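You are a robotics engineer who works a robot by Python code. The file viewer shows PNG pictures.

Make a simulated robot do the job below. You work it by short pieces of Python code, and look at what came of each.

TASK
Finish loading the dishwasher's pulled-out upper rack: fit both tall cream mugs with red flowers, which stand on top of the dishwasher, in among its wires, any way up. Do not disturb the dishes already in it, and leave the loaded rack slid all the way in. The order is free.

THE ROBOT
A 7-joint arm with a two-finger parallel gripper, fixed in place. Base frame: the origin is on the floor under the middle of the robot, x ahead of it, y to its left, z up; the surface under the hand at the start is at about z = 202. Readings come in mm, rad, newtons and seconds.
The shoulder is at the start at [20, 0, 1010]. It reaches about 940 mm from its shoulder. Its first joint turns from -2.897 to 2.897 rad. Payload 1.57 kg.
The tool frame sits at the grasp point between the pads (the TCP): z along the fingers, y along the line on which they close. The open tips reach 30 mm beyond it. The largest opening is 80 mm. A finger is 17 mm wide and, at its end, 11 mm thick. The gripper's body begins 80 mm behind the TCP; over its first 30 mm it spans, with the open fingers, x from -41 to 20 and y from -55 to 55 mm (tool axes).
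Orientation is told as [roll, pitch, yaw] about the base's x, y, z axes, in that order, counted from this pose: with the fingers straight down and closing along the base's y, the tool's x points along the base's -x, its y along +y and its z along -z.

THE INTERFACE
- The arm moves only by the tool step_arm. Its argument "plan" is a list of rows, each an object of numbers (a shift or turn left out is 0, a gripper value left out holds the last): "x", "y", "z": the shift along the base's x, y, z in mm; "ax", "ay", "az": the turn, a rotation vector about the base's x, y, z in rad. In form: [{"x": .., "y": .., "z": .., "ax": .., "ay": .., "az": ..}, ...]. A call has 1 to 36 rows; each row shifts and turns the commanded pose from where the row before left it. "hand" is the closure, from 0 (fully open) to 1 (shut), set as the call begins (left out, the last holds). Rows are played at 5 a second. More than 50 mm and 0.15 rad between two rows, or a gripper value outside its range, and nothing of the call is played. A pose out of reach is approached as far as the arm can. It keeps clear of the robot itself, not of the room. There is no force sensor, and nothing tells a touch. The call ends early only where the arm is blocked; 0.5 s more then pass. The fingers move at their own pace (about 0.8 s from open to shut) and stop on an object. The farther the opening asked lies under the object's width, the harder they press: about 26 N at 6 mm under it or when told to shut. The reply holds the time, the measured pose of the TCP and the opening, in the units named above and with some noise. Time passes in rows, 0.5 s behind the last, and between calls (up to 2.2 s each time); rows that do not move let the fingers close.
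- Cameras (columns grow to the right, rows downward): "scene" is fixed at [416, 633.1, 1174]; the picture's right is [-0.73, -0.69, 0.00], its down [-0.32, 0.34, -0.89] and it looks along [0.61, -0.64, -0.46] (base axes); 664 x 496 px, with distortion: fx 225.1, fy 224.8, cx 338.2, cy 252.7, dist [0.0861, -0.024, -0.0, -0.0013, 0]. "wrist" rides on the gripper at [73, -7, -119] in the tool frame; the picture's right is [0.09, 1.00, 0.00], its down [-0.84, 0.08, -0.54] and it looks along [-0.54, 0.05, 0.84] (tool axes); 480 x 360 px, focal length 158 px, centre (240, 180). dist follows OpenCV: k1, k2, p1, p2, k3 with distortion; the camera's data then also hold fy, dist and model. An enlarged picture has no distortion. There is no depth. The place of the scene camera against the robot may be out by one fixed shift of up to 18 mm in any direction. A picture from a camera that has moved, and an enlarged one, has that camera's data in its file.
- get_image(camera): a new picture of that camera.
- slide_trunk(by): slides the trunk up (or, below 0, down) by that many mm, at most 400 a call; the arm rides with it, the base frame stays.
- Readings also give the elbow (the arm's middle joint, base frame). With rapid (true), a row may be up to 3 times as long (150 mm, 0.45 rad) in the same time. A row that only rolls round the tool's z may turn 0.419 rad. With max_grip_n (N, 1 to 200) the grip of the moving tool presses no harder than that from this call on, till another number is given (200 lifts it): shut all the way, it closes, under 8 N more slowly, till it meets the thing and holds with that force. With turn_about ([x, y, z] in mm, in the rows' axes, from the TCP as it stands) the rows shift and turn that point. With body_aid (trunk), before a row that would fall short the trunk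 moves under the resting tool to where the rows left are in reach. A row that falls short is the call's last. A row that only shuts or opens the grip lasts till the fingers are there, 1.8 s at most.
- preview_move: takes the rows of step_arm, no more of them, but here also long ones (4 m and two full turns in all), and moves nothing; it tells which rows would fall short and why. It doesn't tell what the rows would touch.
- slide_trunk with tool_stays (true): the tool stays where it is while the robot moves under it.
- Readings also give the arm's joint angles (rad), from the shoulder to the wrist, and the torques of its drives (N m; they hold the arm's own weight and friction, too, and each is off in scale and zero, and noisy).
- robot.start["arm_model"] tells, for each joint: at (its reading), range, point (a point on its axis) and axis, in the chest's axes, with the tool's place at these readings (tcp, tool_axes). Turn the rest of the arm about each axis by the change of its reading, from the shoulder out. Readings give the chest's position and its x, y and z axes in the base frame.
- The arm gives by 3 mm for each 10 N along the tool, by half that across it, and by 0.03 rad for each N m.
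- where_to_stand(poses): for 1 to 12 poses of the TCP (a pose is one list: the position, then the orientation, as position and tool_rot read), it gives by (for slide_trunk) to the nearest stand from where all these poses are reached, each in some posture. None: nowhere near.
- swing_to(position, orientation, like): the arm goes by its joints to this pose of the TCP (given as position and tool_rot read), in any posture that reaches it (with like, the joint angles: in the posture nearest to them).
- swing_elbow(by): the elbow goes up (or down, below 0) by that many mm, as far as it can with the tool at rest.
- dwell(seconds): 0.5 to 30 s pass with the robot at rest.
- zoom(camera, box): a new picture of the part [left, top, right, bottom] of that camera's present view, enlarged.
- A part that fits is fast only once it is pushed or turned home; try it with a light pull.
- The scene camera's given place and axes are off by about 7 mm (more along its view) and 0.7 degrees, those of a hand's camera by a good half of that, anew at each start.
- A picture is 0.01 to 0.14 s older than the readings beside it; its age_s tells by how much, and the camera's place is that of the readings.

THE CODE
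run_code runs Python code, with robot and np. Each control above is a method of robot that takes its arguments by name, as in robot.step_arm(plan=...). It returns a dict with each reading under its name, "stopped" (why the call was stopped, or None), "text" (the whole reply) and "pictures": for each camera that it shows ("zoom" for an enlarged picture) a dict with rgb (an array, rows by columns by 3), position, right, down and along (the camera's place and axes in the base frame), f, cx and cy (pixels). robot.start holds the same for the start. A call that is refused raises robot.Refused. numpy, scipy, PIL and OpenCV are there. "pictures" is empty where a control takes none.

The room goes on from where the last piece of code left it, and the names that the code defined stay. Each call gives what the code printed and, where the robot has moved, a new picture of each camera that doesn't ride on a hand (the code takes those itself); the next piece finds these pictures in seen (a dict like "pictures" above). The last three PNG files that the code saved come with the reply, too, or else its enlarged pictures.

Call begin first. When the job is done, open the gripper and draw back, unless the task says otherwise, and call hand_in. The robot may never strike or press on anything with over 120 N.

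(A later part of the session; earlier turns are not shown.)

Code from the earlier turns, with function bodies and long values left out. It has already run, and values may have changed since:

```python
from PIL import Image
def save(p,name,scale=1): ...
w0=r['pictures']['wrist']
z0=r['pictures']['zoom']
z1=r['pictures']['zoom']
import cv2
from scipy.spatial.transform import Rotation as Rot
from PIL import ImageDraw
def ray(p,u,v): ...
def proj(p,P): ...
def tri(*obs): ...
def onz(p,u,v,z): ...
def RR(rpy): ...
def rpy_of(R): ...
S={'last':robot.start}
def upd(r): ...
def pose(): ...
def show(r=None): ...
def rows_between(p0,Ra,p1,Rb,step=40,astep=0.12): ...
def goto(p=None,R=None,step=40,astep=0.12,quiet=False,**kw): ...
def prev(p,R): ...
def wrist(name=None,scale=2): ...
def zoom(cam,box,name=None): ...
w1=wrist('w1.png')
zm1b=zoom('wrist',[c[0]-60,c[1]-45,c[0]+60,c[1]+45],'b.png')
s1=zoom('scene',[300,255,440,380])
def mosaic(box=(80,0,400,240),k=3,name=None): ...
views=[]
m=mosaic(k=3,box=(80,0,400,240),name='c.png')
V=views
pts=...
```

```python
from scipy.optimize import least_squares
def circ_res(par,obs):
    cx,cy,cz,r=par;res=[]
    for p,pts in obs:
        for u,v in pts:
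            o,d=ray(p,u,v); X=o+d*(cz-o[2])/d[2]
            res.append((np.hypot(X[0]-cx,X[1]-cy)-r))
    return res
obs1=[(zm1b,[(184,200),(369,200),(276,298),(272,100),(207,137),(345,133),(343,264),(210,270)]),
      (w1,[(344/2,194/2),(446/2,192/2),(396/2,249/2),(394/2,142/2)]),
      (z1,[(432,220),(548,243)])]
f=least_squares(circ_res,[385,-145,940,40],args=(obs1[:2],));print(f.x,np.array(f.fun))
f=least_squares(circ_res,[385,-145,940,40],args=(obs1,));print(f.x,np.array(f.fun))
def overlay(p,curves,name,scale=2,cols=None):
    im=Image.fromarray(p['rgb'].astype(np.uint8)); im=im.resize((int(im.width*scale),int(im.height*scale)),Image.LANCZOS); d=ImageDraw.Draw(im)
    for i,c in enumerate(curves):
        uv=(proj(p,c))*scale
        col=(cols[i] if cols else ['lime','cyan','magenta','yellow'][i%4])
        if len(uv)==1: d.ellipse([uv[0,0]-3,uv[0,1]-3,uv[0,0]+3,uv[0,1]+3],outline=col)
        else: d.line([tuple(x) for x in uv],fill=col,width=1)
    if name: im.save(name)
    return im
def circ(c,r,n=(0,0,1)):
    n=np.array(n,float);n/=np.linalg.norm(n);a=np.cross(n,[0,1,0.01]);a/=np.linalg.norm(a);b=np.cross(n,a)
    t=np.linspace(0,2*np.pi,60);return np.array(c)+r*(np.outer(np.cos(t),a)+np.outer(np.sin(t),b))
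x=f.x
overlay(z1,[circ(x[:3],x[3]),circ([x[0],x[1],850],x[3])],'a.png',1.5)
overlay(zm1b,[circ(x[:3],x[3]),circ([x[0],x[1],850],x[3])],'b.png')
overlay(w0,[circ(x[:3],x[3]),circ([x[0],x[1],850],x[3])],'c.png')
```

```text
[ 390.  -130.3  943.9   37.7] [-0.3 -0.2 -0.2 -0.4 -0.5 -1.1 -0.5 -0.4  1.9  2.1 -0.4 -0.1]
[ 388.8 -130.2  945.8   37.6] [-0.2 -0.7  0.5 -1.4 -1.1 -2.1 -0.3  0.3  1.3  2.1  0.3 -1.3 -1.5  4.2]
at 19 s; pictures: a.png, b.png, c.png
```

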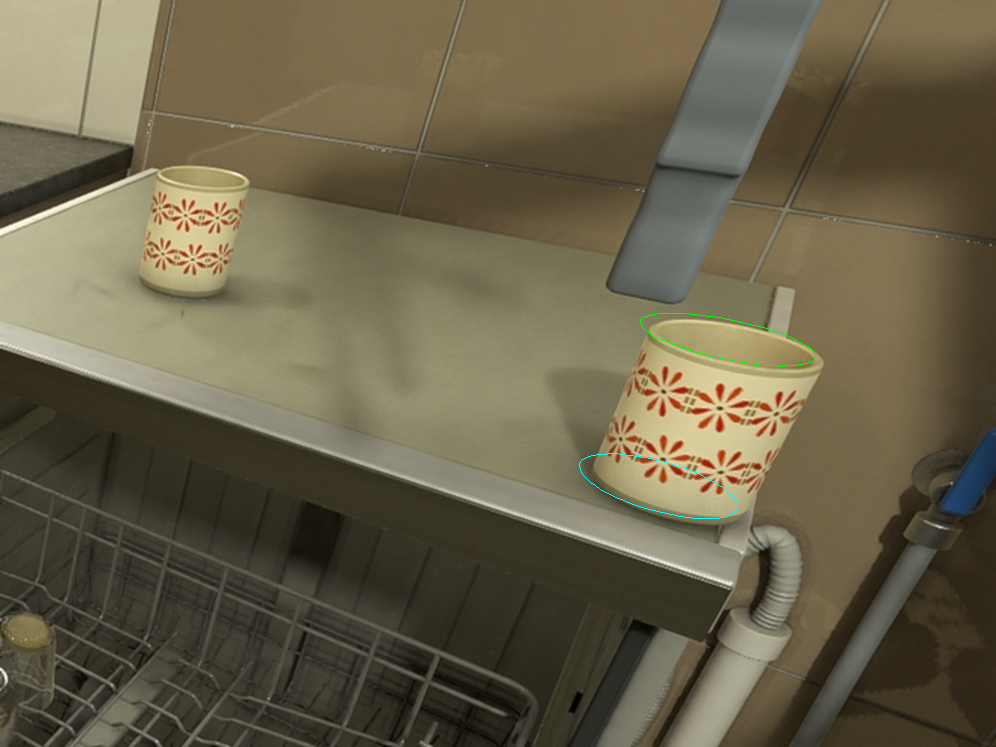

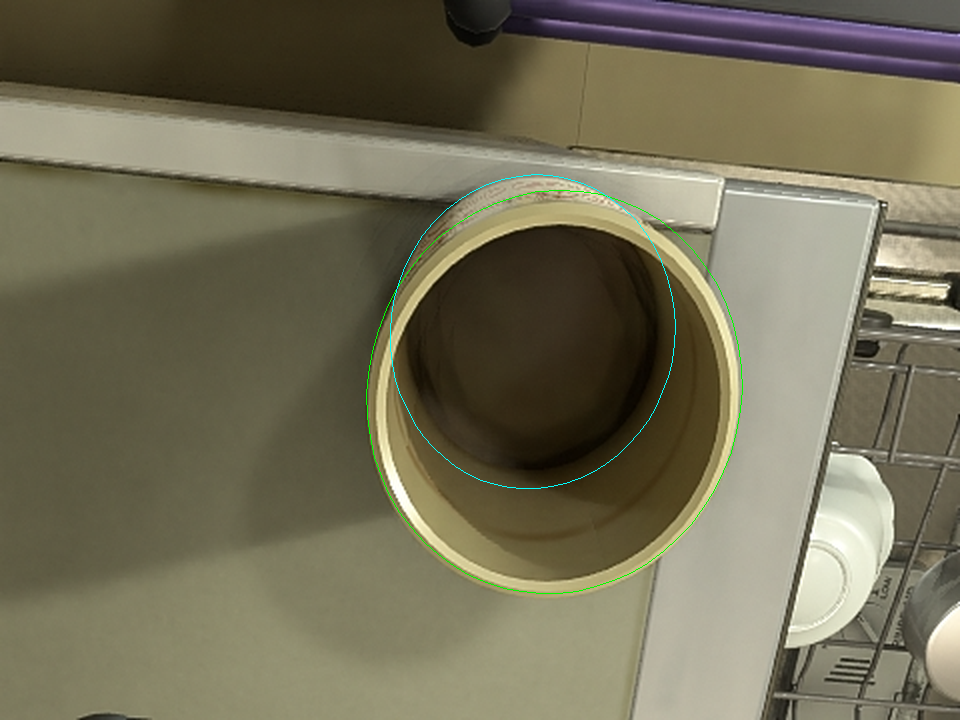

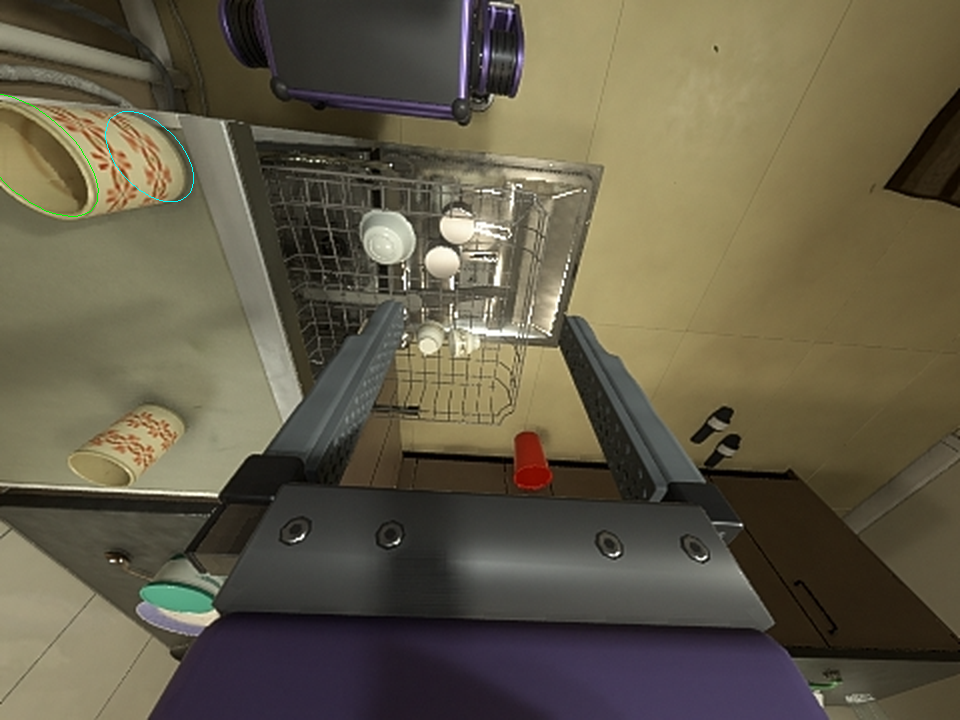

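```python
def ortho(p,origin,e1,e2,n1,n2,sc=2,grid=None,labels=None):
    a,b=np.meshgrid(np.arange(n1*sc)/sc,np.arange(n2*sc)/sc)
    P=np.array(origin,float)+a[...,None]*np.array(e1,float)+b[...,None]*np.array(e2,float)
    uv=proj(p,P.reshape(-1,3)).reshape(a.shape+(2,)).astype(np.float32)-0.5
    out=cv2.remap(p['rgb'].astype(np.uint8),uv[...,0],uv[...,1],cv2.INTER_LINEAR)
    im=Image.fromarray(out); d=ImageDraw.Draw(im)
    if grid:
        o1=np.dot(origin,np.abs(e1)); s1=np.sum(e1); o2=np.dot(origin,np.abs(e2)); s2=np.sum(e2)
        for i in range(n1):
            v=o1+s1*i
            if v%grid==0:
                d.line([(i*sc,0),(i*sc,8)],fill='cyan'); d.text((i*sc+2,8),str(int(v)),fill='cyan')
                for j in range(n2):
                    if (o2+s2*j)%grid==0: d.ellipse([i*sc-1,j*sc-1,i*sc+1,j*sc+1],fill='cyan')
        for j in range(n2):
            v=o2+s2*j
            if v%grid==0: d.line([(0,j*sc),(8,j*sc)],fill='cyan'); d.text((10,j*sc-4),str(int(v)),fill='cyan')
    return im
ortho(V[2],[560,-120,552],[0,1,0],[1,0,0],460,380,2,20).save('a.png')
ortho(V[1],[560,-120,552],[0,1,0],[1,0,0],460,380,2,20).save('b.png')
```

```text
at 19 s; pictures: a.png, b.png
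```

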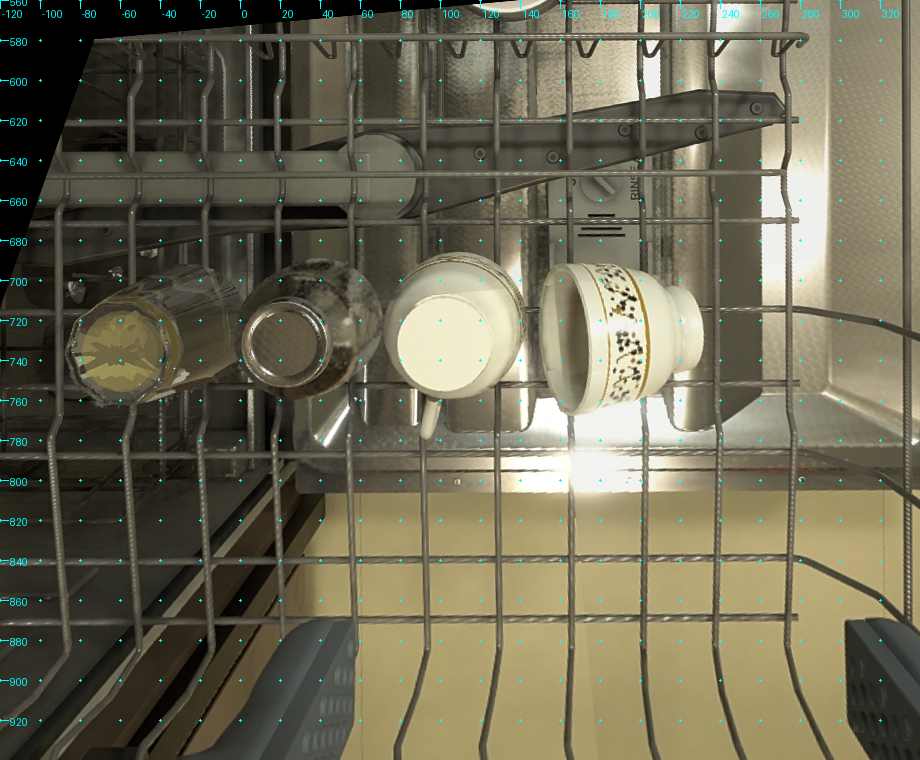

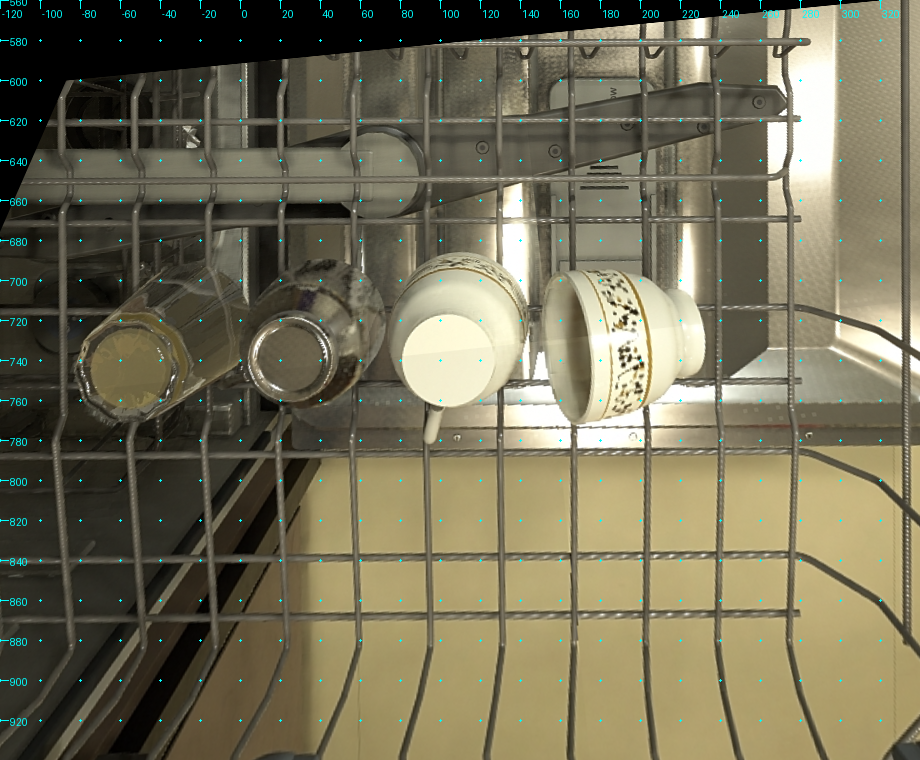

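```python
Rv=Rot.from_euler('z',-0.75).as_matrix()@RR([0,-0.5,0])
prev([660,400,780],Rv)
r=goto([660,400,780],Rv)
m=mosaic(k=4,box=(120,60,360,240),name='a.png'); views.append(m)
```

```text
would fall short: row 1 (row 1: the arm is stretched; short by 42.0 mm and 0.279 rad; no clear posture reaches the last pose from here; it does with the tool turned by [0.332, -0.314, 0.244] rad about the base axes; with body_aid the robot looks for a place from which the rows are in reach)
t 19.9 pos [641.3 369.  802.4] rot [0.03, -0.289, -0.947] w 80.0 stopped None
   q [-0.65, 1.46, -0.22, 0.22, -0.07, 1.44, 1.58] tau [0.16, -25.63, -0.91, -6.69, -0.25, -0.18, -0.11] elbow [311.5, 214.9, 1015.6] trunk [-25.0, 90.0]
at 20 s; pictures: scene, a.png
```

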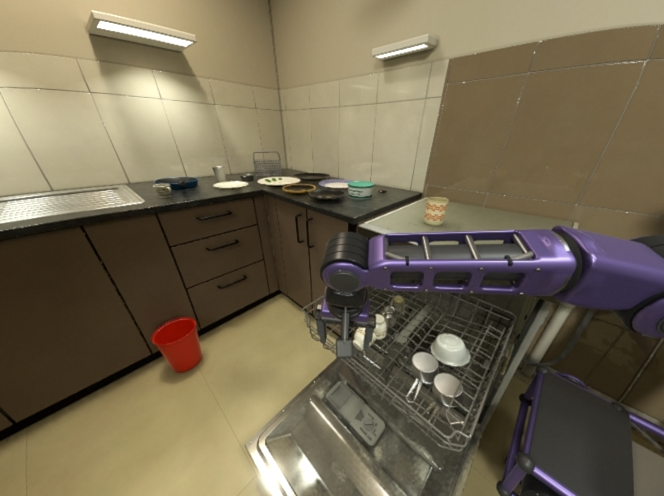

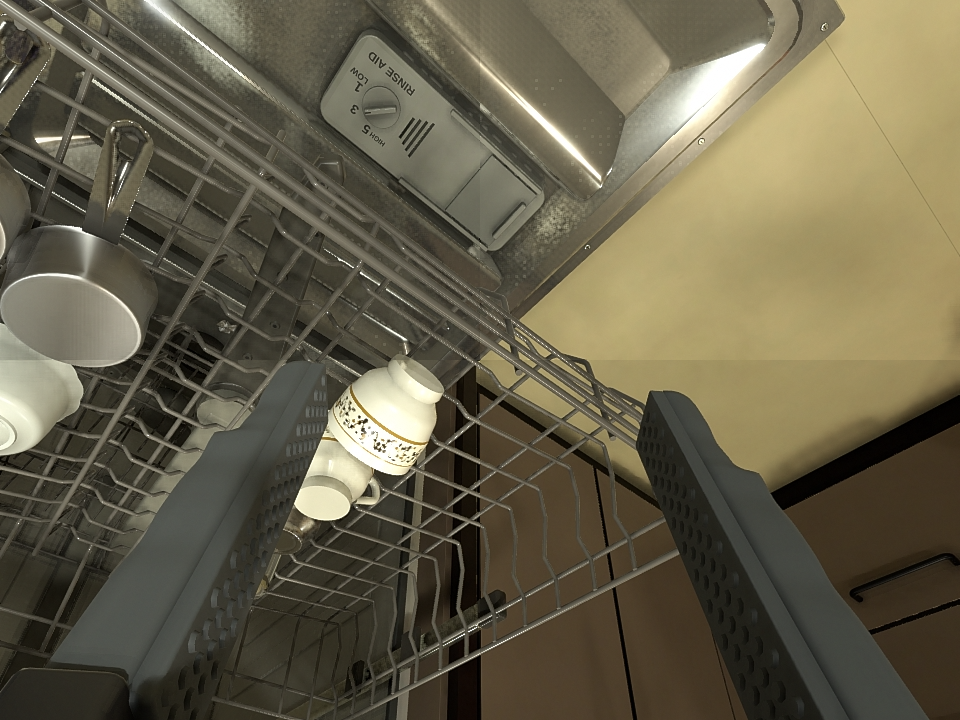

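```python
# refine the scene camera on points triangulated by the hand camera
PP=np.array([[719.1,109.9,614.5],[717.1,223.3,578.5],[721,41.1,607],[721.3,-25.3,617],[539.1,135.3,590.6],[467.2,161.2,598.7],[514,23.2,607.9],[901.5,293.4,659.6],[390,-130.3,943.9]])
obs=[(s1,551/1.5,383/1.5),(s1,422/1.5,548/1.5),(s1,616/1.5,329/1.5),(s1,672/1.5,266/1.5),(z0,358,269),(z0,408,316),(z0,412,223),(s1,87/1.5,332/1.5),(z1,490,230)]
def corr(p,x):
    q=dict(p);M=Rot.from_rotvec(x[3:]).as_matrix()
    q['position']=p['position']+x[:3]
    for k in('right','down','along'):q[k]=M@p[k]
    return q
def res(x):
    o=[]
    for P,(p,u,v) in zip(PP,obs):
        oo,d=ray(corr(p,x),u,v); o+=list(np.cross(P-oo,d))
    return o+list(x[:3]/10)+list(x[3:]/0.012)
f=least_squares(res,np.zeros(6));SC=f.x;print(SC[:3],SC[3:]*1000,np.array(f.fun))
s1c=corr(s1,SC)
ims=[ortho(V[6],[560,166,700],[1,0,0],[0,0,-1],370,180,3,20),ortho(s1c,[560,202,700],[1,0,0],[0,0,-1],370,180,3,20)]
o=Image.new('RGB',(1110,1080));o.paste(ims[0],(0,0));o.paste(ims[1],(0,540));o.save('a.png')
```

```text
[ -3.2 -13.5  10.8] [14.6  8.1 11.2] [ 0.1  0.6 -0.5 -0.1  0.2 -0.2 -1.   0.6 -1.2  1.3  0.2  0.5 -1.  -1.5
  1.  -2.  -0.9  0.5  3.7 -1.8  2.6  0.8  1.6 -0.2 -2.3  0.9 -2.7 -0.3
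 -1.3  1.1  1.2  0.7  0.9]
at 20 s; pictures: a.png
```

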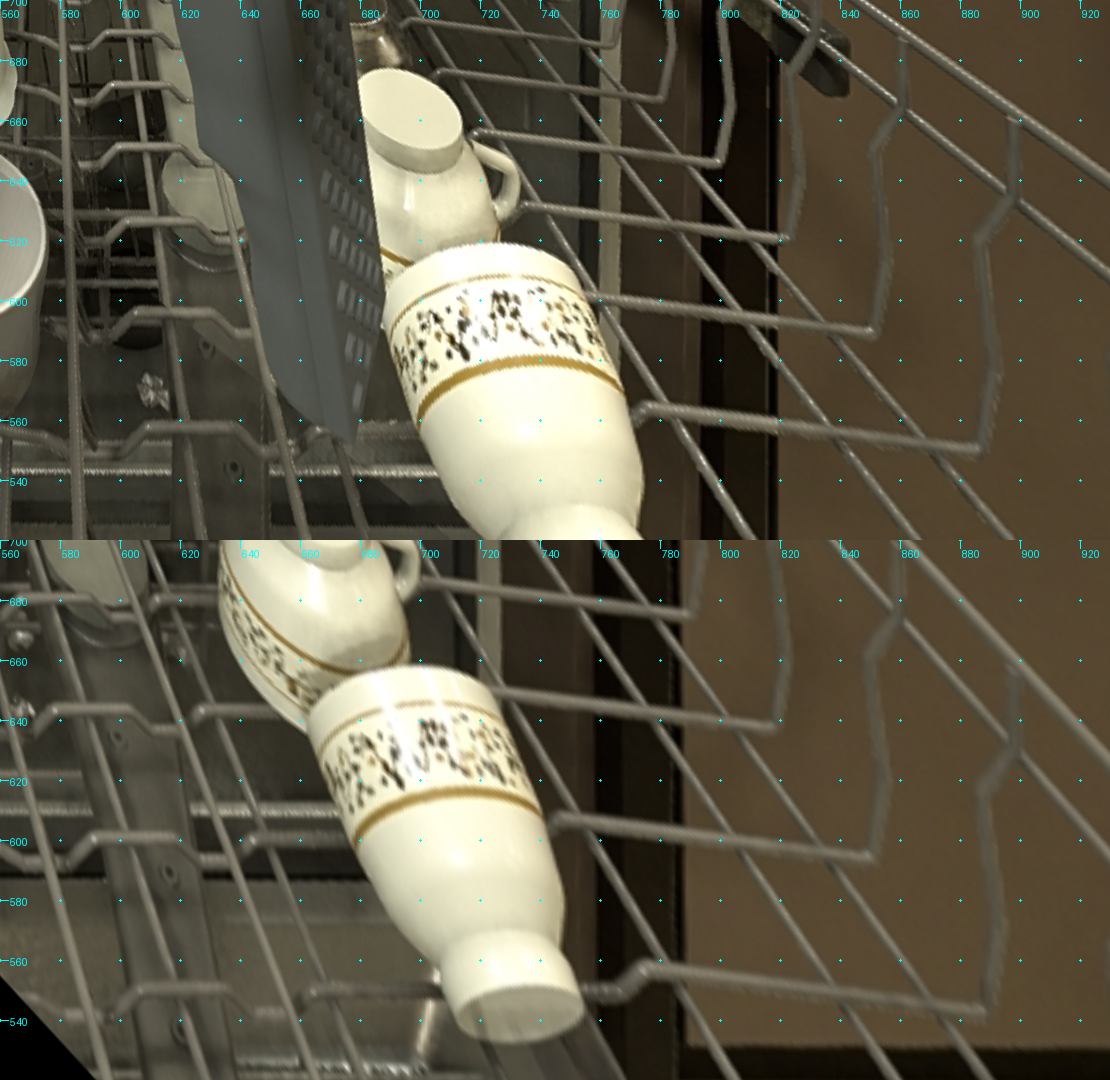

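```python
def RT(az,tilt): return Rot.from_euler('z',np.radians(az)).as_matrix()@RR([0,-np.radians(tilt),0])
def P6(p,R): return [float(a) for a in p]+[float(a) for a in rpy_of(R)]
for nm,p,R in [('near',[390,-131,925],RT(-90,50)),('far',[742,-269,925],RT(-20,50)),('p75',[838,75,628],RT(5,43)),('p184',[838,184,628],RT(13,43)),('p220',[838,220,628],RT(13,43))]:
    print(nm,robot.where_to_stand(poses=[P6(p,R)])['text'])
r=goto([560,300,950],RT(-60,25))
prev([390,20,1000],RT(-90,50))
```

```text
near by: 0.0
far by: 0.0
p75 by: None
p184 by: None
p220 by: None
t 21.5 pos [560.8 297.5 949.7] rot [0.005, -0.437, -1.048] w 80.0 stopped None
   q [-0.86, 0.81, -0.38, 1.14, -0.17, 1.25, 1.7] tau [-0.01, -20.5, -2.5, -6.71, -0.45, 0.06, -0.12] elbow [216.7, 208.2, 1236.8] trunk [-29.0, 86.0]
every row is in reach
at 21 s; pictures: scene
```

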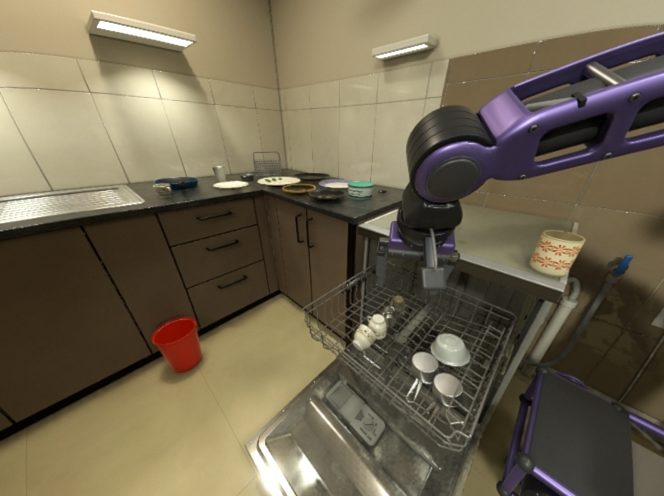

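```python
AM=robot.start['arm_model']
q_at=np.array(AM['at']);q_rng=np.array(AM['range']);PT=np.array(AM['point']);AX=np.array(AM['axis']);AX/=np.linalg.norm(AX,axis=1)[:,None]
def fk(q,chest=(-1,0,1010)):
    R=np.eye(3);t=np.zeros(3);pts=[]
    for i in range(7):
        pts.append(R@PT[i]+t+chest)
        Ri=Rot.from_rotvec(AX[i]*(q[i]-q_at[i])).as_matrix()
        t=R@(PT[i]-Ri@PT[i])+t;R=R@Ri
    return R@np.array(AM['tcp'])+t+chest, R@np.array(AM['tool_axes']).T, np.array(pts)
r=S['last'];print(fk(r['joint angles'],r['chest position'])[0],r['position'],r['chest position'])
for q4 in [0.035,0.1,0.2,0.3,0.4,0.6]:
    q=q_at.copy();q[3]=q4;pp=fk(q)[2];print(q4,np.linalg.norm(pp[5]-pp[1]))
for x in (790,810,825,838):
  for y in (2,75,184):
    out=[]
    for tilt in (35,43,50,58,66):
        az=np.degrees(np.arctan2(y,x-20))
        out.append(robot.where_to_stand(poses=[P6([x,y,630],RT(az,tilt))])['text'][4:])
    print(x,y,out)
```

```text
[560.8 298.7 950.2] [560.8, 297.5, 949.7] [0.6, 0.9, 1013.7]
0.035 711.1394847992481
0.1 712.7020740401194
0.2 713.6361897871136
0.3 712.7869286557138
0.4 710.1564145822019
0.6 699.5823810827166
790 2 ['0.0', '0.0', '0.0', '0.0', '0.0']
790 75 ['0.0', '0.0', '0.0', '0.0', '0.0']
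790 184 ['None', '0.0', '0.0', '0.0', '0.0']
810 2 ['None', '0.0', '0.0', '0.0', '0.0']
810 75 ['None', '0.0', '0.0', '0.0', '0.0']
810 184 ['None', 'None', 'None', '0.0', '0.0']
825 2 ['None', 'None', '0.0', '0.0', '0.0']
825 75 ['None', 'None', 'None', '0.0', '0.0']
825 184 ['None', 'None', 'None', 'None', 'None']
838 2 ['None', 'None', 'None', 'None', 'None']
838 75 ['None', 'None', 'None', 'None', 'None']
838 184 ['None', 'None', 'None', 'None', 'None']
at 21 s; pictures: scene
```

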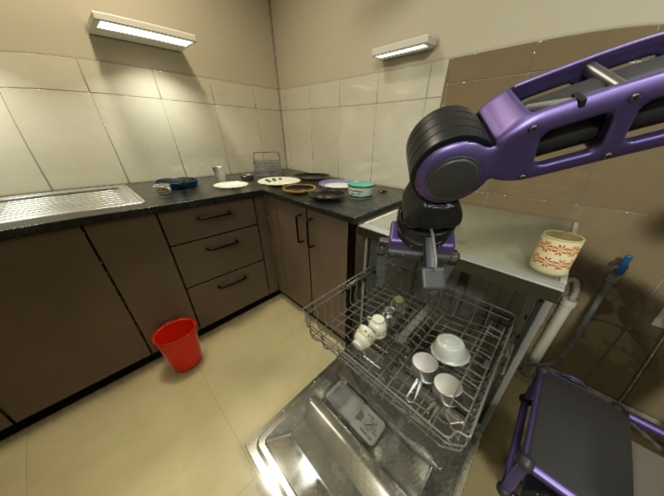

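```python
try:
    r=upd(robot.slide_trunk(by=-25));print(r['text'])
except robot.Refused as e: print('refused',e)
def prevs(lst,**kw):
    p0,Ra=pose(); rows=[]
    for p,R in lst:
        rows+=rows_between(p0,Ra,p,R,4000,7);p0=np.array(p,float);Ra=R
    print(robot.preview_move(plan=rows,**kw)['text'])
for y in (75,111,148,184,220):
  for tilt in (38,43,48):
    az=np.degrees(np.arctan2(y,810))
    print(y,tilt,end=' ')
    prevs([([700,y,850],RT(az,tilt)),([835,y,760],RT(az,tilt)),([835,y,628],RT(az,tilt))])
```

```text
time_s: 22.5
position: [560.2, 298.0, 924.6]
tool_rot: [0.004, -0.439, -1.048]
grip_width: 80.0
joint angles: [-0.85, 0.812, -0.358, 1.138, -0.192, 1.258, 1.703]
joint torques: [0.22, -20.1, -2.1, -6.3, -0.42, -0.07, -0.02]
elbow: [217.8, 207.3, 1209.5]
trunk travel left (down, up): [-4.0, 111.0]
chest position: [1.5, -0.5, 988.5]
chest axes: [[1.0, 0.0, 0.0], [0.0, 1.0, -0.0001], [0.0, 0.0001, 1.0]]
75 38 every row is in reach
75 43 every row is in reach
75 48 every row is in reach
111 38 every row is in reach
111 43 every row is in reach
111 48 every row is in reach
148 38 every row is in reach
148 43 every row is in reach
148 48 every row is in reach
184 38 would fall short: row 3 (row 3: the arm is stretched; short by 11.0 mm and 0.0 rad; no clear posture reaches the last pose from here; with body_aid the robot looks for a place from which the rows are in reach)
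184 43 every row is in reach
184 48 every row is in reach
220 38 would fall short: row 3 (row 3: the arm is stretched; short by 55.0 mm and 0.0 rad; no clear posture reaches the last pose from here; with body_aid the robot looks for a place from which the rows are in reach)
220 43 every row is in reach
220 48 every row is in reach
at 22 s; pictures: scene
```

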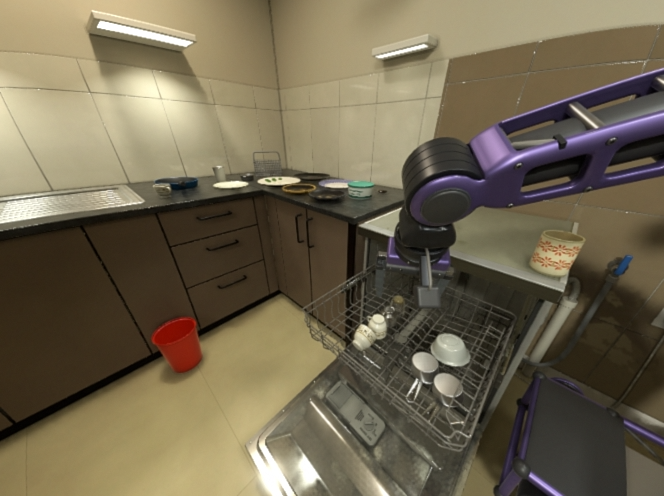

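```python
def toolpts(P):
    p,R=pose(); return p+np.atleast_2d(np.array(P,float))@R.T
def boxcurve(x0,x1,y0,y1,z0,z1):
    return [[x0,y0,z0],[x1,y0,z0],[x1,y1,z0],[x0,y1,z0],[x0,y0,z0],[x0,y0,z1],[x1,y0,z1],[x1,y0,z0],[x1,y0,z1],[x1,y1,z1],[x1,y1,z0],[x1,y1,z1],[x0,y1,z1],[x0,y1,z0],[x0,y1,z1],[x0,y0,z1]]
r=goto([470,160,1000],RT(-80,45))
r=goto([390,10,980],RT(-90,50))
sz=corr(zoom('scene',[500,130,664,330]),SC)
overlay(sz,[toolpts([[73,-7,-119]]),toolpts([[0,0,0]]),toolpts(boxcurve(-41,20,-55,55,-110,-80))],'a.png',1.5)
mA=mosaic(k=3,box=(80,60,400,300),name='b.png')
```

```text
t 23.9 pos [ 470.6  160.6 1001.1] rot [0.003, -0.785, -1.4] w 80.0 stopped None
   q [-1.07, 0.55, -0.6, 1.56, -0.44, 1.41, 2.04] tau [0.35, -15.19, -2.98, -6.47, -0.58, 0.4, -0.09] elbow [140.1, 179.5, 1277.8] trunk [-4.0, 111.0]
t 25.2 pos [388.1   9.8 978.4] rot [-0.008, -0.87, -1.568] w 80.0 stopped None
   q [-1.09, 0.33, -0.73, 2.04, -0.61, 1.28, 2.23] tau [0.3, -10.02, -2.11, -5.97, -0.57, 0.43, -0.06] elbow [105.7, 115.1, 1322.6] trunk [-4.0, 111.0]
at 25 s; pictures: scene, a.png, b.png
```

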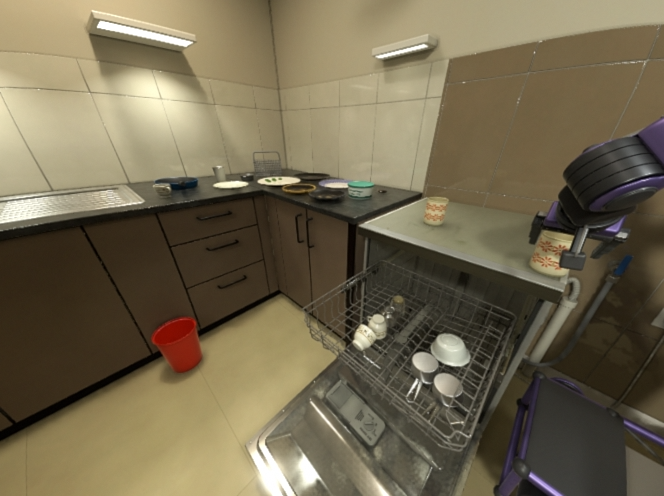

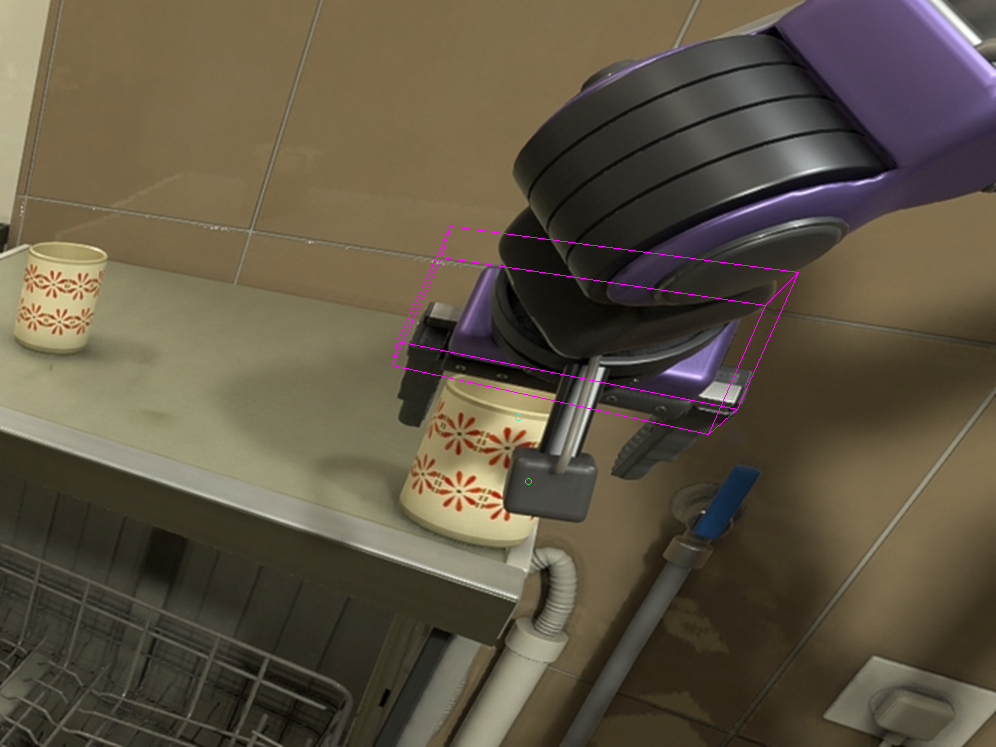

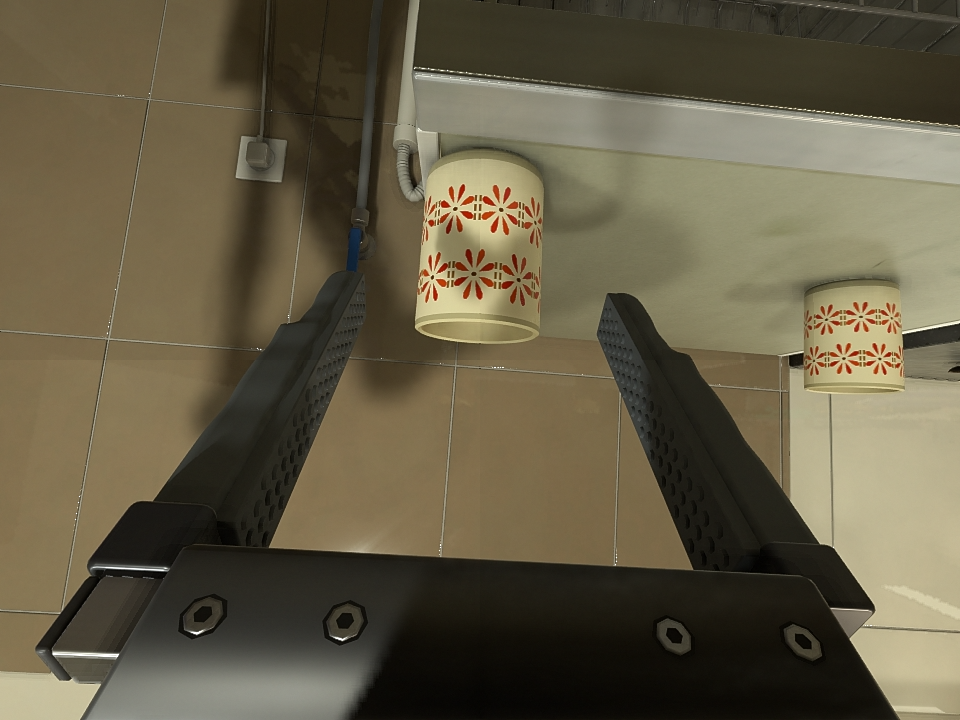

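```python
r=goto([390,-40,950],RT(-90,50))
zA=zoom('wrist',[170,105,310,210])
def fingers(w=80):
    return [toolpts([[8.5,s*w/2,-30],[8.5,s*w/2,30],[-8.5,s*w/2,30],[-8.5,s*w/2,-30]]) for s in(-1,1)]
overlay(zA,fingers()+[circ([390,-130.3,944],37.7),circ([390,-130.3,850],36)],'a.png',2)
zB=zoom('wrist',[160,70,320,190]);save(zB,'b.png',2)
```

```text
t 25.9 pos [392.1 -40.4 950.3] rot [0.006, -0.876, -1.572] w 80.0 stopped None
   q [-1.02, 0.35, -0.77, 2.13, -0.68, 1.11, 2.24] tau [-0.65, -10.31, -2.57, -4.88, -0.74, 0.42, 0.0] elbow [119.3, 113.8, 1315.2] trunk [-4.0, 111.0]
at 26 s; pictures: scene, a.png, b.png
```

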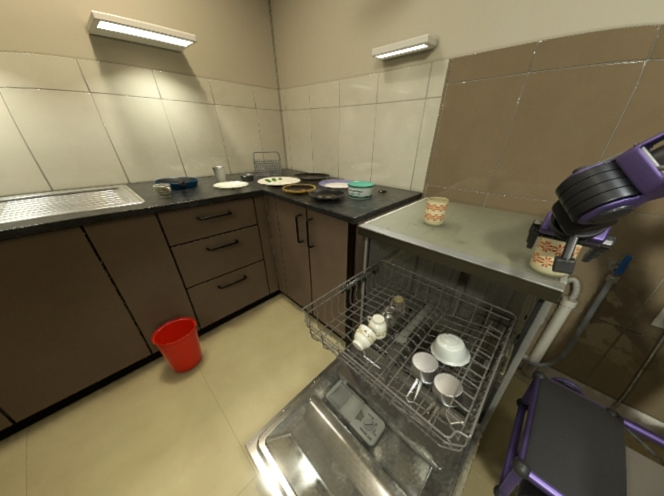

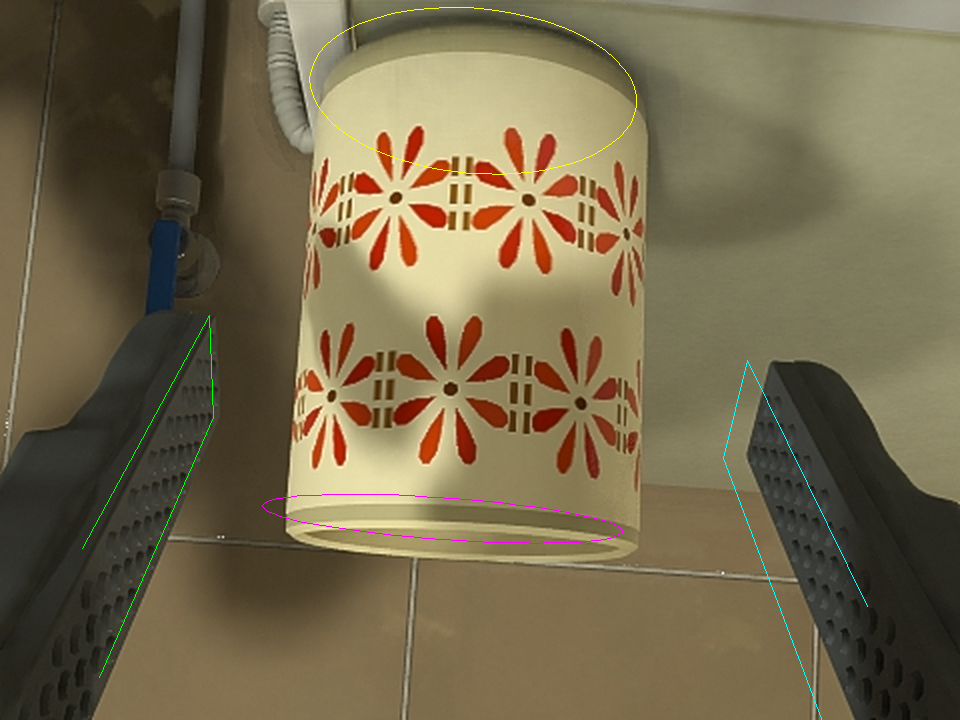

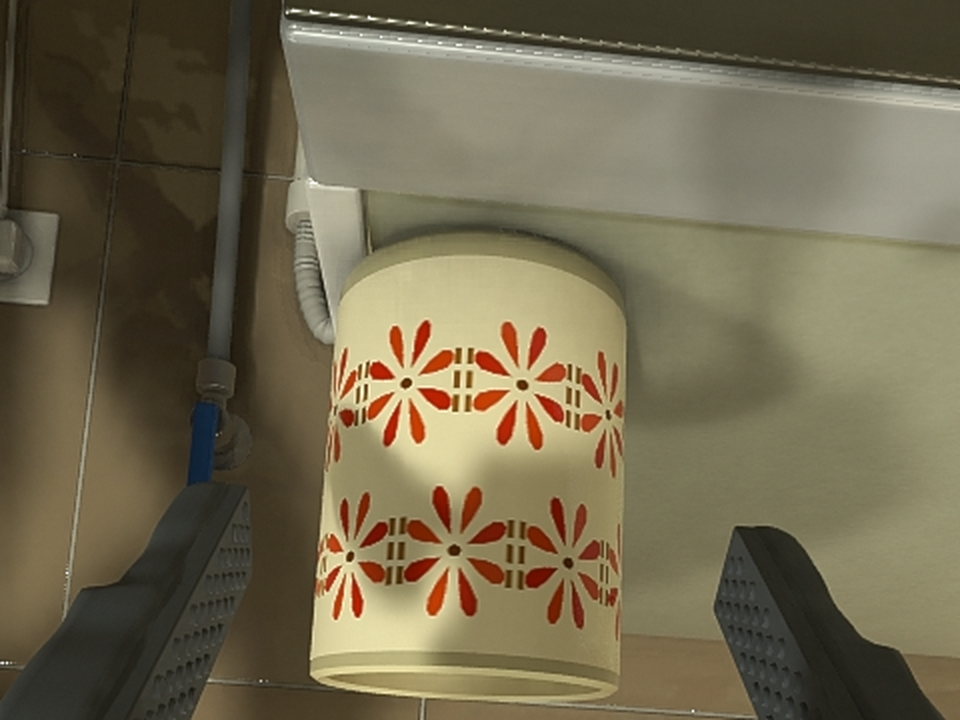

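```python
def Rc(p): return np.stack([p['right'],p['down'],p['along']],1)
def cw(p,x=None):
    x=HC if x is None else x
    q=dict(p);M=Rc(p);q['position']=p['position']+M@x[:3];M2=M@Rot.from_rotvec(x[3:6]).as_matrix()
    q['right'],q['down'],q['along']=M2[:,0],M2[:,1],M2[:,2];return q
pA,RA=pose()
good=['A','B','D','E','F','G','H','I','K','L','cupbase','pan1','bowl','hub']
pts['cupbase']+= [(6,323,498)]; pts['pan1']+=[(6,72,318)]
X0={k:tri(*[(V[i],u,v) for i,u,v in pts[k]])[0] for k in good}
fobs=[((8.5,-1),(213,316)),((-8.5,-1),(217,412)),((8.5,1),(772,362)),((-8.5,1),(748,457))]
rim=[(zm1b,[(184,200),(369,200),(276,298),(207,137),(345,133),(343,264),(210,270)]),
     (w1,[(344/2,194/2),(446/2,192/2),(396/2,249/2)]),
     (mA,[(415,325),(540,331),(478,344)]),(zA,[(143,266),(319,274),(235,281)]),(w0,[(87/2,200/2),(65/2,219/2)])]
def circ_px(p,c,r,uvs):
    t=np.linspace(0,2*np.pi,721);C=proj(p,np.array(c)+r*np.stack([np.cos(t),np.sin(t),0*t],1));o=[]
    for uv in uvs:
        a=C[:-1];d=C[1:]-a;s=np.clip(((uv-a)*d).sum(1)/(d*d).sum(1),0,1);e=uv-(a+s[:,None]*d);i=np.argmin((e*e).sum(1))
        o.append((d[i,0]*e[i,1]-d[i,1]*e[i,0])/np.linalg.norm(d[i]))
    return np.array(o)/p['f']
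def bres(x):
    hc=x[:6];mug=x[6:10];hw=x[10];o=[]
    for j,k in enumerate(good):
        P=x[11+3*j:14+3*j]
        for i,u,v in pts[k]: o+=list((proj(cw(V[i],hc),P)[0]-[u,v])/V[i]['f']/0.003)
    for (fx,s),uv in fobs:
        o+=list((proj(cw(zA,hc),pA+RA@[fx,s*hw,30])[0]-np.array(uv)/2)/zA['f']/0.003)
    for p,uvs in rim: o+=list(circ_px(cw(p,hc),mug[:3],mug[3],np.array(uvs,float))/0.004)
    return o+list(hc[:3]/4)+list(hc[3:]/0.007)+[(hw-40)/1.0]
x0=np.concatenate([np.zeros(6),[390,-130,944,37.5,40]]+[X0[k] for k in good])
f=least_squares(bres,x0,x_scale='jac');HC=f.x[:6];print(HC[:3],HC[3:]*1000,f.x[6:11],np.sqrt(np.mean(f.fun**2)))
for j,k in enumerate(good):print(k,f.x[11+3*j:14+3*j])
print(f.fun[-33:])
mug1=f.x[6:10]
overlay(cw(zA),fingers(2*f.x[10])+[circ(mug1[:3],mug1[3]),circ([mug1[0],mug1[1],mug1[2]-95],mug1[3]-3)],'a.png',2)
```

```text
[-3.2 -0.7  2.8] [-3.5  5.2  2.6] [ 391.4 -131.6  947.8   37.    40.9] 0.7473914478663984
A [873.5 280.1 545.3]
B [841.9 278.3 549.4]
D [752.9 279.1 551.5]
E [715.5 274.7 551.3]
F [672.  278.6 551.7]
G [647.5 265.2 572.7]
H [622.  277.8 550.9]
I [583.5 275.5 573.9]
K [504.1 274.7 561.4]
L [463.4 273.2 568. ]
cupbase [720.4 109.3 614.5]
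pan1 [541.  134.4 592.6]
bowl [516.   23.9 609.6]
hub [649.6  67.2 543.7]
[ 0.1 -1.1  0.3  1.6  0.3 -0.9 -0.3  0.5  0.1 -0.8 -0.8  0.1 -1.5 -1.2
 -0.4  0.1  3.5 -0.9  0.   1.6  0.5  0.1  0.7  1.4 -1.   1.1 -0.8 -0.2
  0.7 -0.5  0.7  0.4  0.9]
at 26 s; pictures: a.png
```

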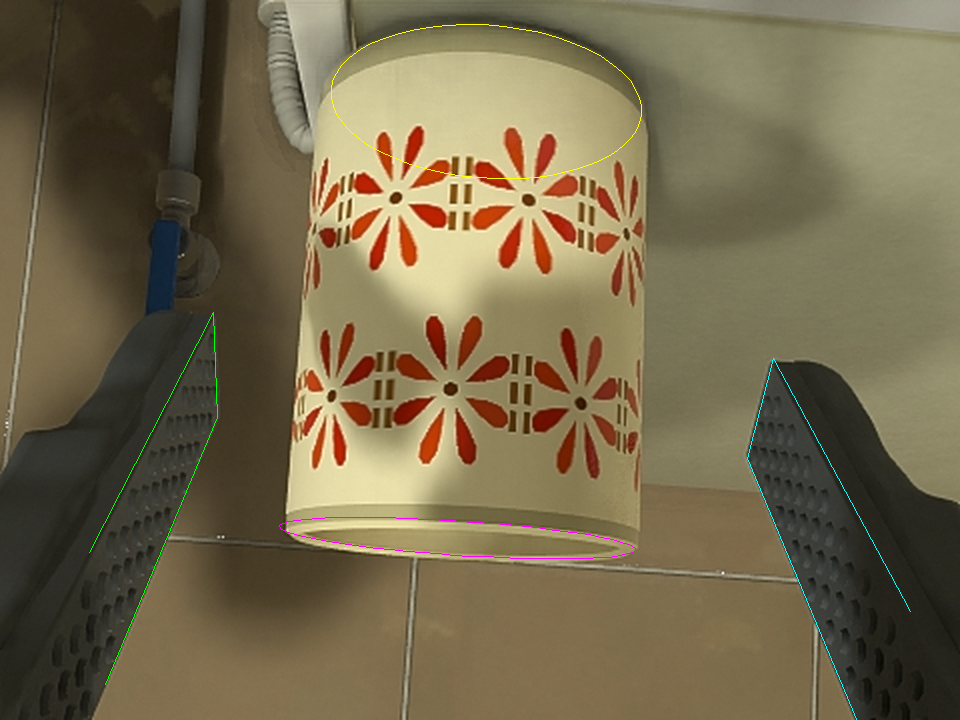

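```python
def rel(d=(0,0,0),rv=(0,0,0),n=None,step=20,quiet=False,**kw):
    d=np.array(d,float);rv=np.array(rv,float)
    n=n or max(1,int(np.ceil(max(np.linalg.norm(d)/step,np.linalg.norm(rv)/0.08))))
    row=dict(x=float(d[0]/n),y=float(d[1]/n),z=float(d[2]/n),ax=float(rv[0]/n),ay=float(rv[1]/n),az=float(rv[2]/n))
    r=upd(robot.step_arm(plan=[row]*n,**kw))
    if not quiet or r['stopped']:show(r)
    return r
r=goto([392,-80,926],RT(-90,50),step=15)
zA2=cw(zoom('wrist',[170,115,310,220]))
overlay(zA2,fingers(81.8)+[circ(mug1[:3],mug1[3])],'a.png',2)
```

```text
t 27.1 pos [389.8 -80.8 926.4] rot [-0.002, -0.87, -1.568] w 80.0 stopped None
   q [-0.94, 0.39, -0.8, 2.19, -0.72, 0.98, 2.23] tau [-0.48, -10.31, -2.66, -4.46, -0.66, 0.37, -0.01] elbow [134.3, 114.8, 1310.8] trunk [-4.0, 111.0]
at 27 s; pictures: scene, a.png
```

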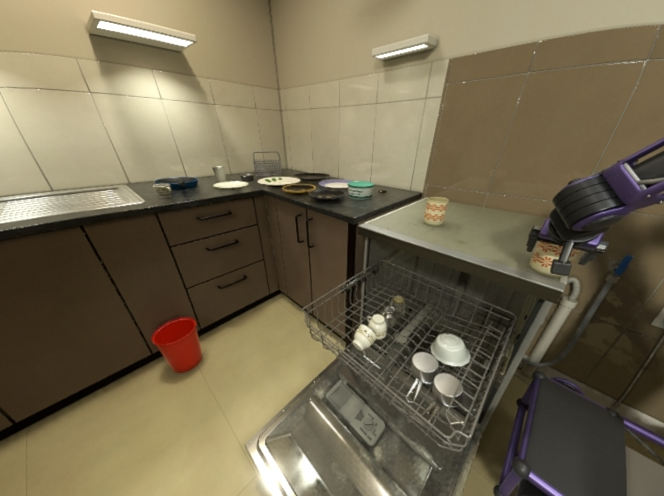

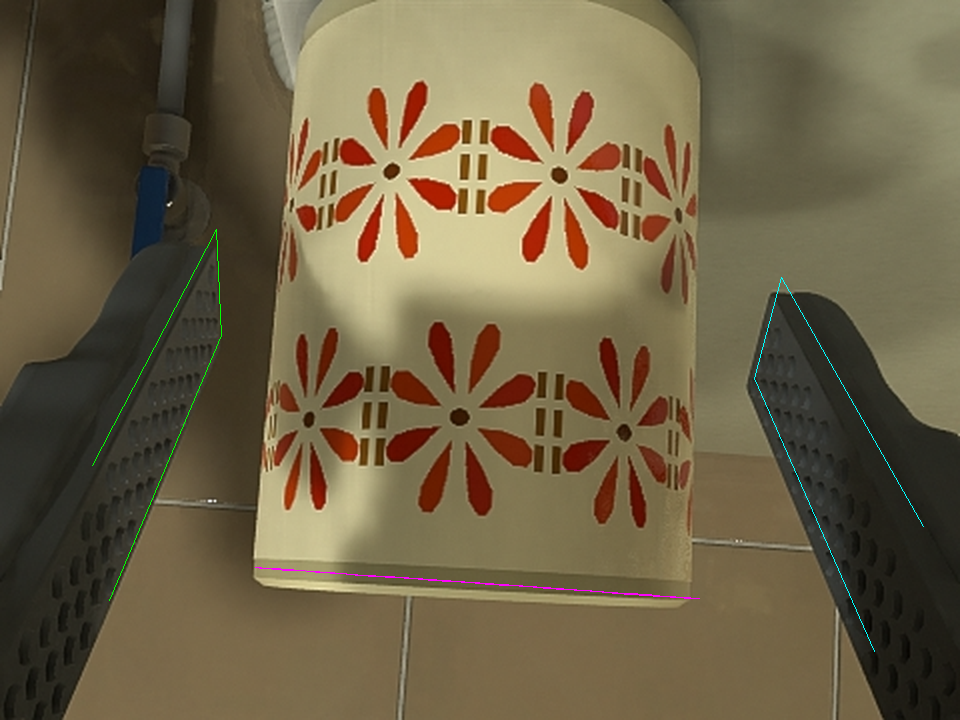

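```python
pA2,RA2=pA,RA
def intool(p):
    # camera data in the tool frame, fixed calibration
    q=dict(p);c=cw(zA)
    q['position']=RA2.T@(c['position']-pA2)
    for k in('right','down','along'):q[k]=RA2.T@c[k]
    return q
r=rel([1,-25,0],step=8)
save(zoom('wrist',[170,115,310,220]),'a.png',2)
r=rel([0,-26,0],step=8)
save(zoom('wrist',[160,115,320,235]),'b.png',2)
```

```text
t 28.3 pos [ 393.  -104.7  926.6] rot [-0.002, -0.87, -1.566] w 80.0 stopped None
   q [-0.9, 0.39, -0.82, 2.19, -0.75, 0.94, 2.21] tau [-0.55, -10.28, -2.59, -4.62, -0.67, 0.31, 0.01] elbow [138.4, 108.2, 1312.3] trunk [-4.0, 111.0]
t 29.6 pos [ 390.9 -130.7  926. ] rot [-0.002, -0.87, -1.566] w 80.0 stopped None
   q [-0.85, 0.38, -0.85, 2.21, -0.79, 0.89, 2.19] tau [-0.14, -9.75, -2.59, -4.5, -0.66, 0.34, 0.0] elbow [142.8, 99.6, 1314.0] trunk [-4.0, 111.0]
at 30 s; pictures: scene, a.png, b.png
```

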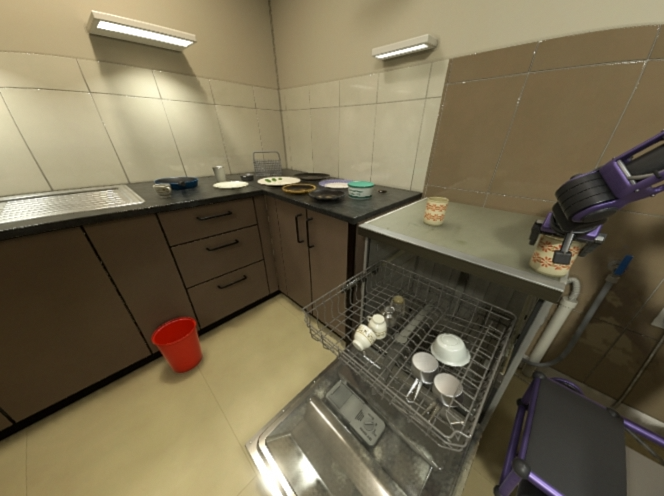

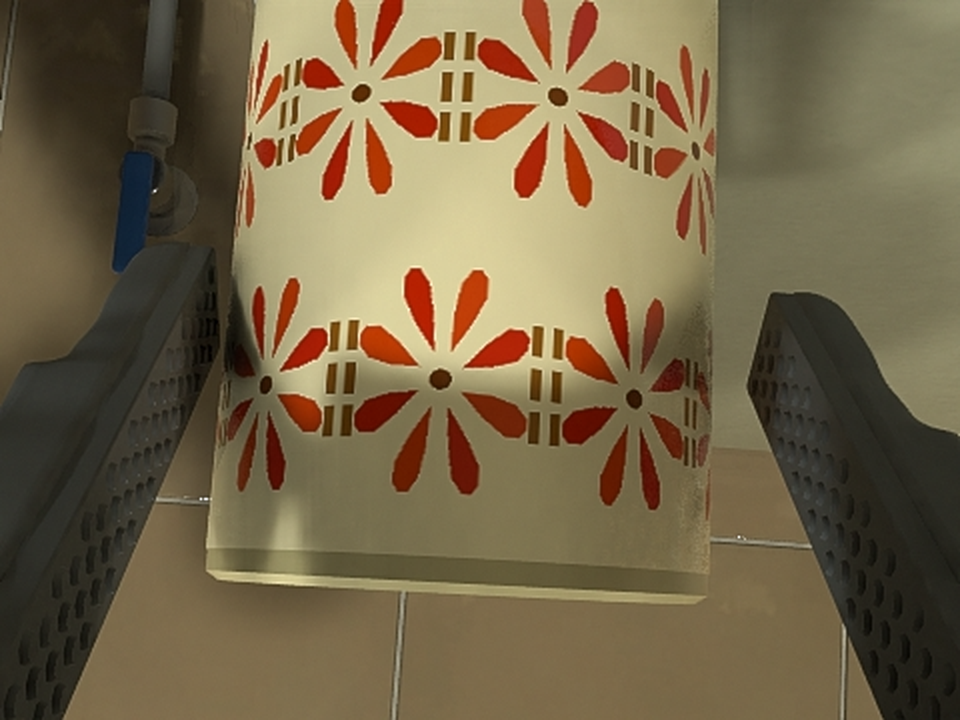

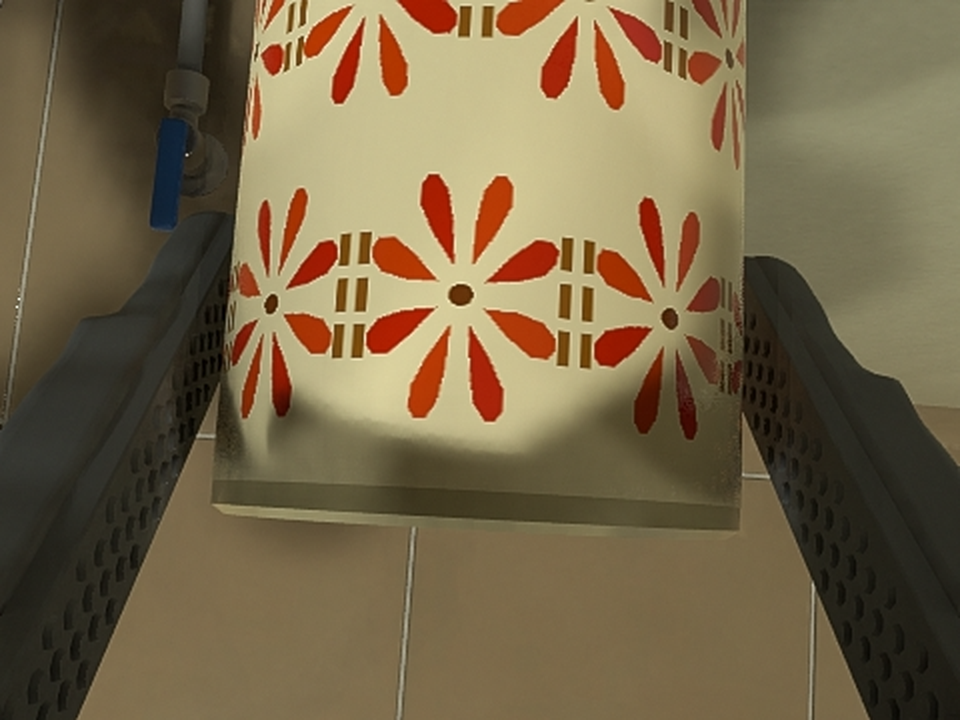

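```python
r=upd(robot.step_arm(plan=[{},{},{},{}],hand=1.0));show()
g1=pose(); ga=zoom('wrist',[160,60,340,240]);save(ga,'a.png',1.5)
r=rel([0,0,40],step=10)
gb=zoom('wrist',[160,60,340,240]);save(gb,'b.png',1.5)
```

```text
t 30.7 pos [ 391.5 -130.5  927.3] rot [-0.004, -0.869, -1.574] w 72.8 stopped None
   q [-0.85, 0.39, -0.85, 2.2, -0.78, 0.89, 2.18] tau [-0.35, -9.35, -2.6, -4.35, -0.57, 0.37, -0.11] elbow [145.4, 103.2, 1313.1] trunk [-4.0, 111.0]
t 31.9 pos [ 391.7 -131.1  967.4] rot [-0.007, -0.869, -1.573] w 72.8 stopped None
   q [-0.89, 0.28, -0.87, 2.17, -0.8, 1.01, 2.13] tau [-0.67, -8.8, -2.33, -5.87, -0.94, 0.63, -0.04] elbow [118.1, 76.9, 1327.0] trunk [-4.0, 111.0]
at 32 s; pictures: scene, a.png, b.png
```

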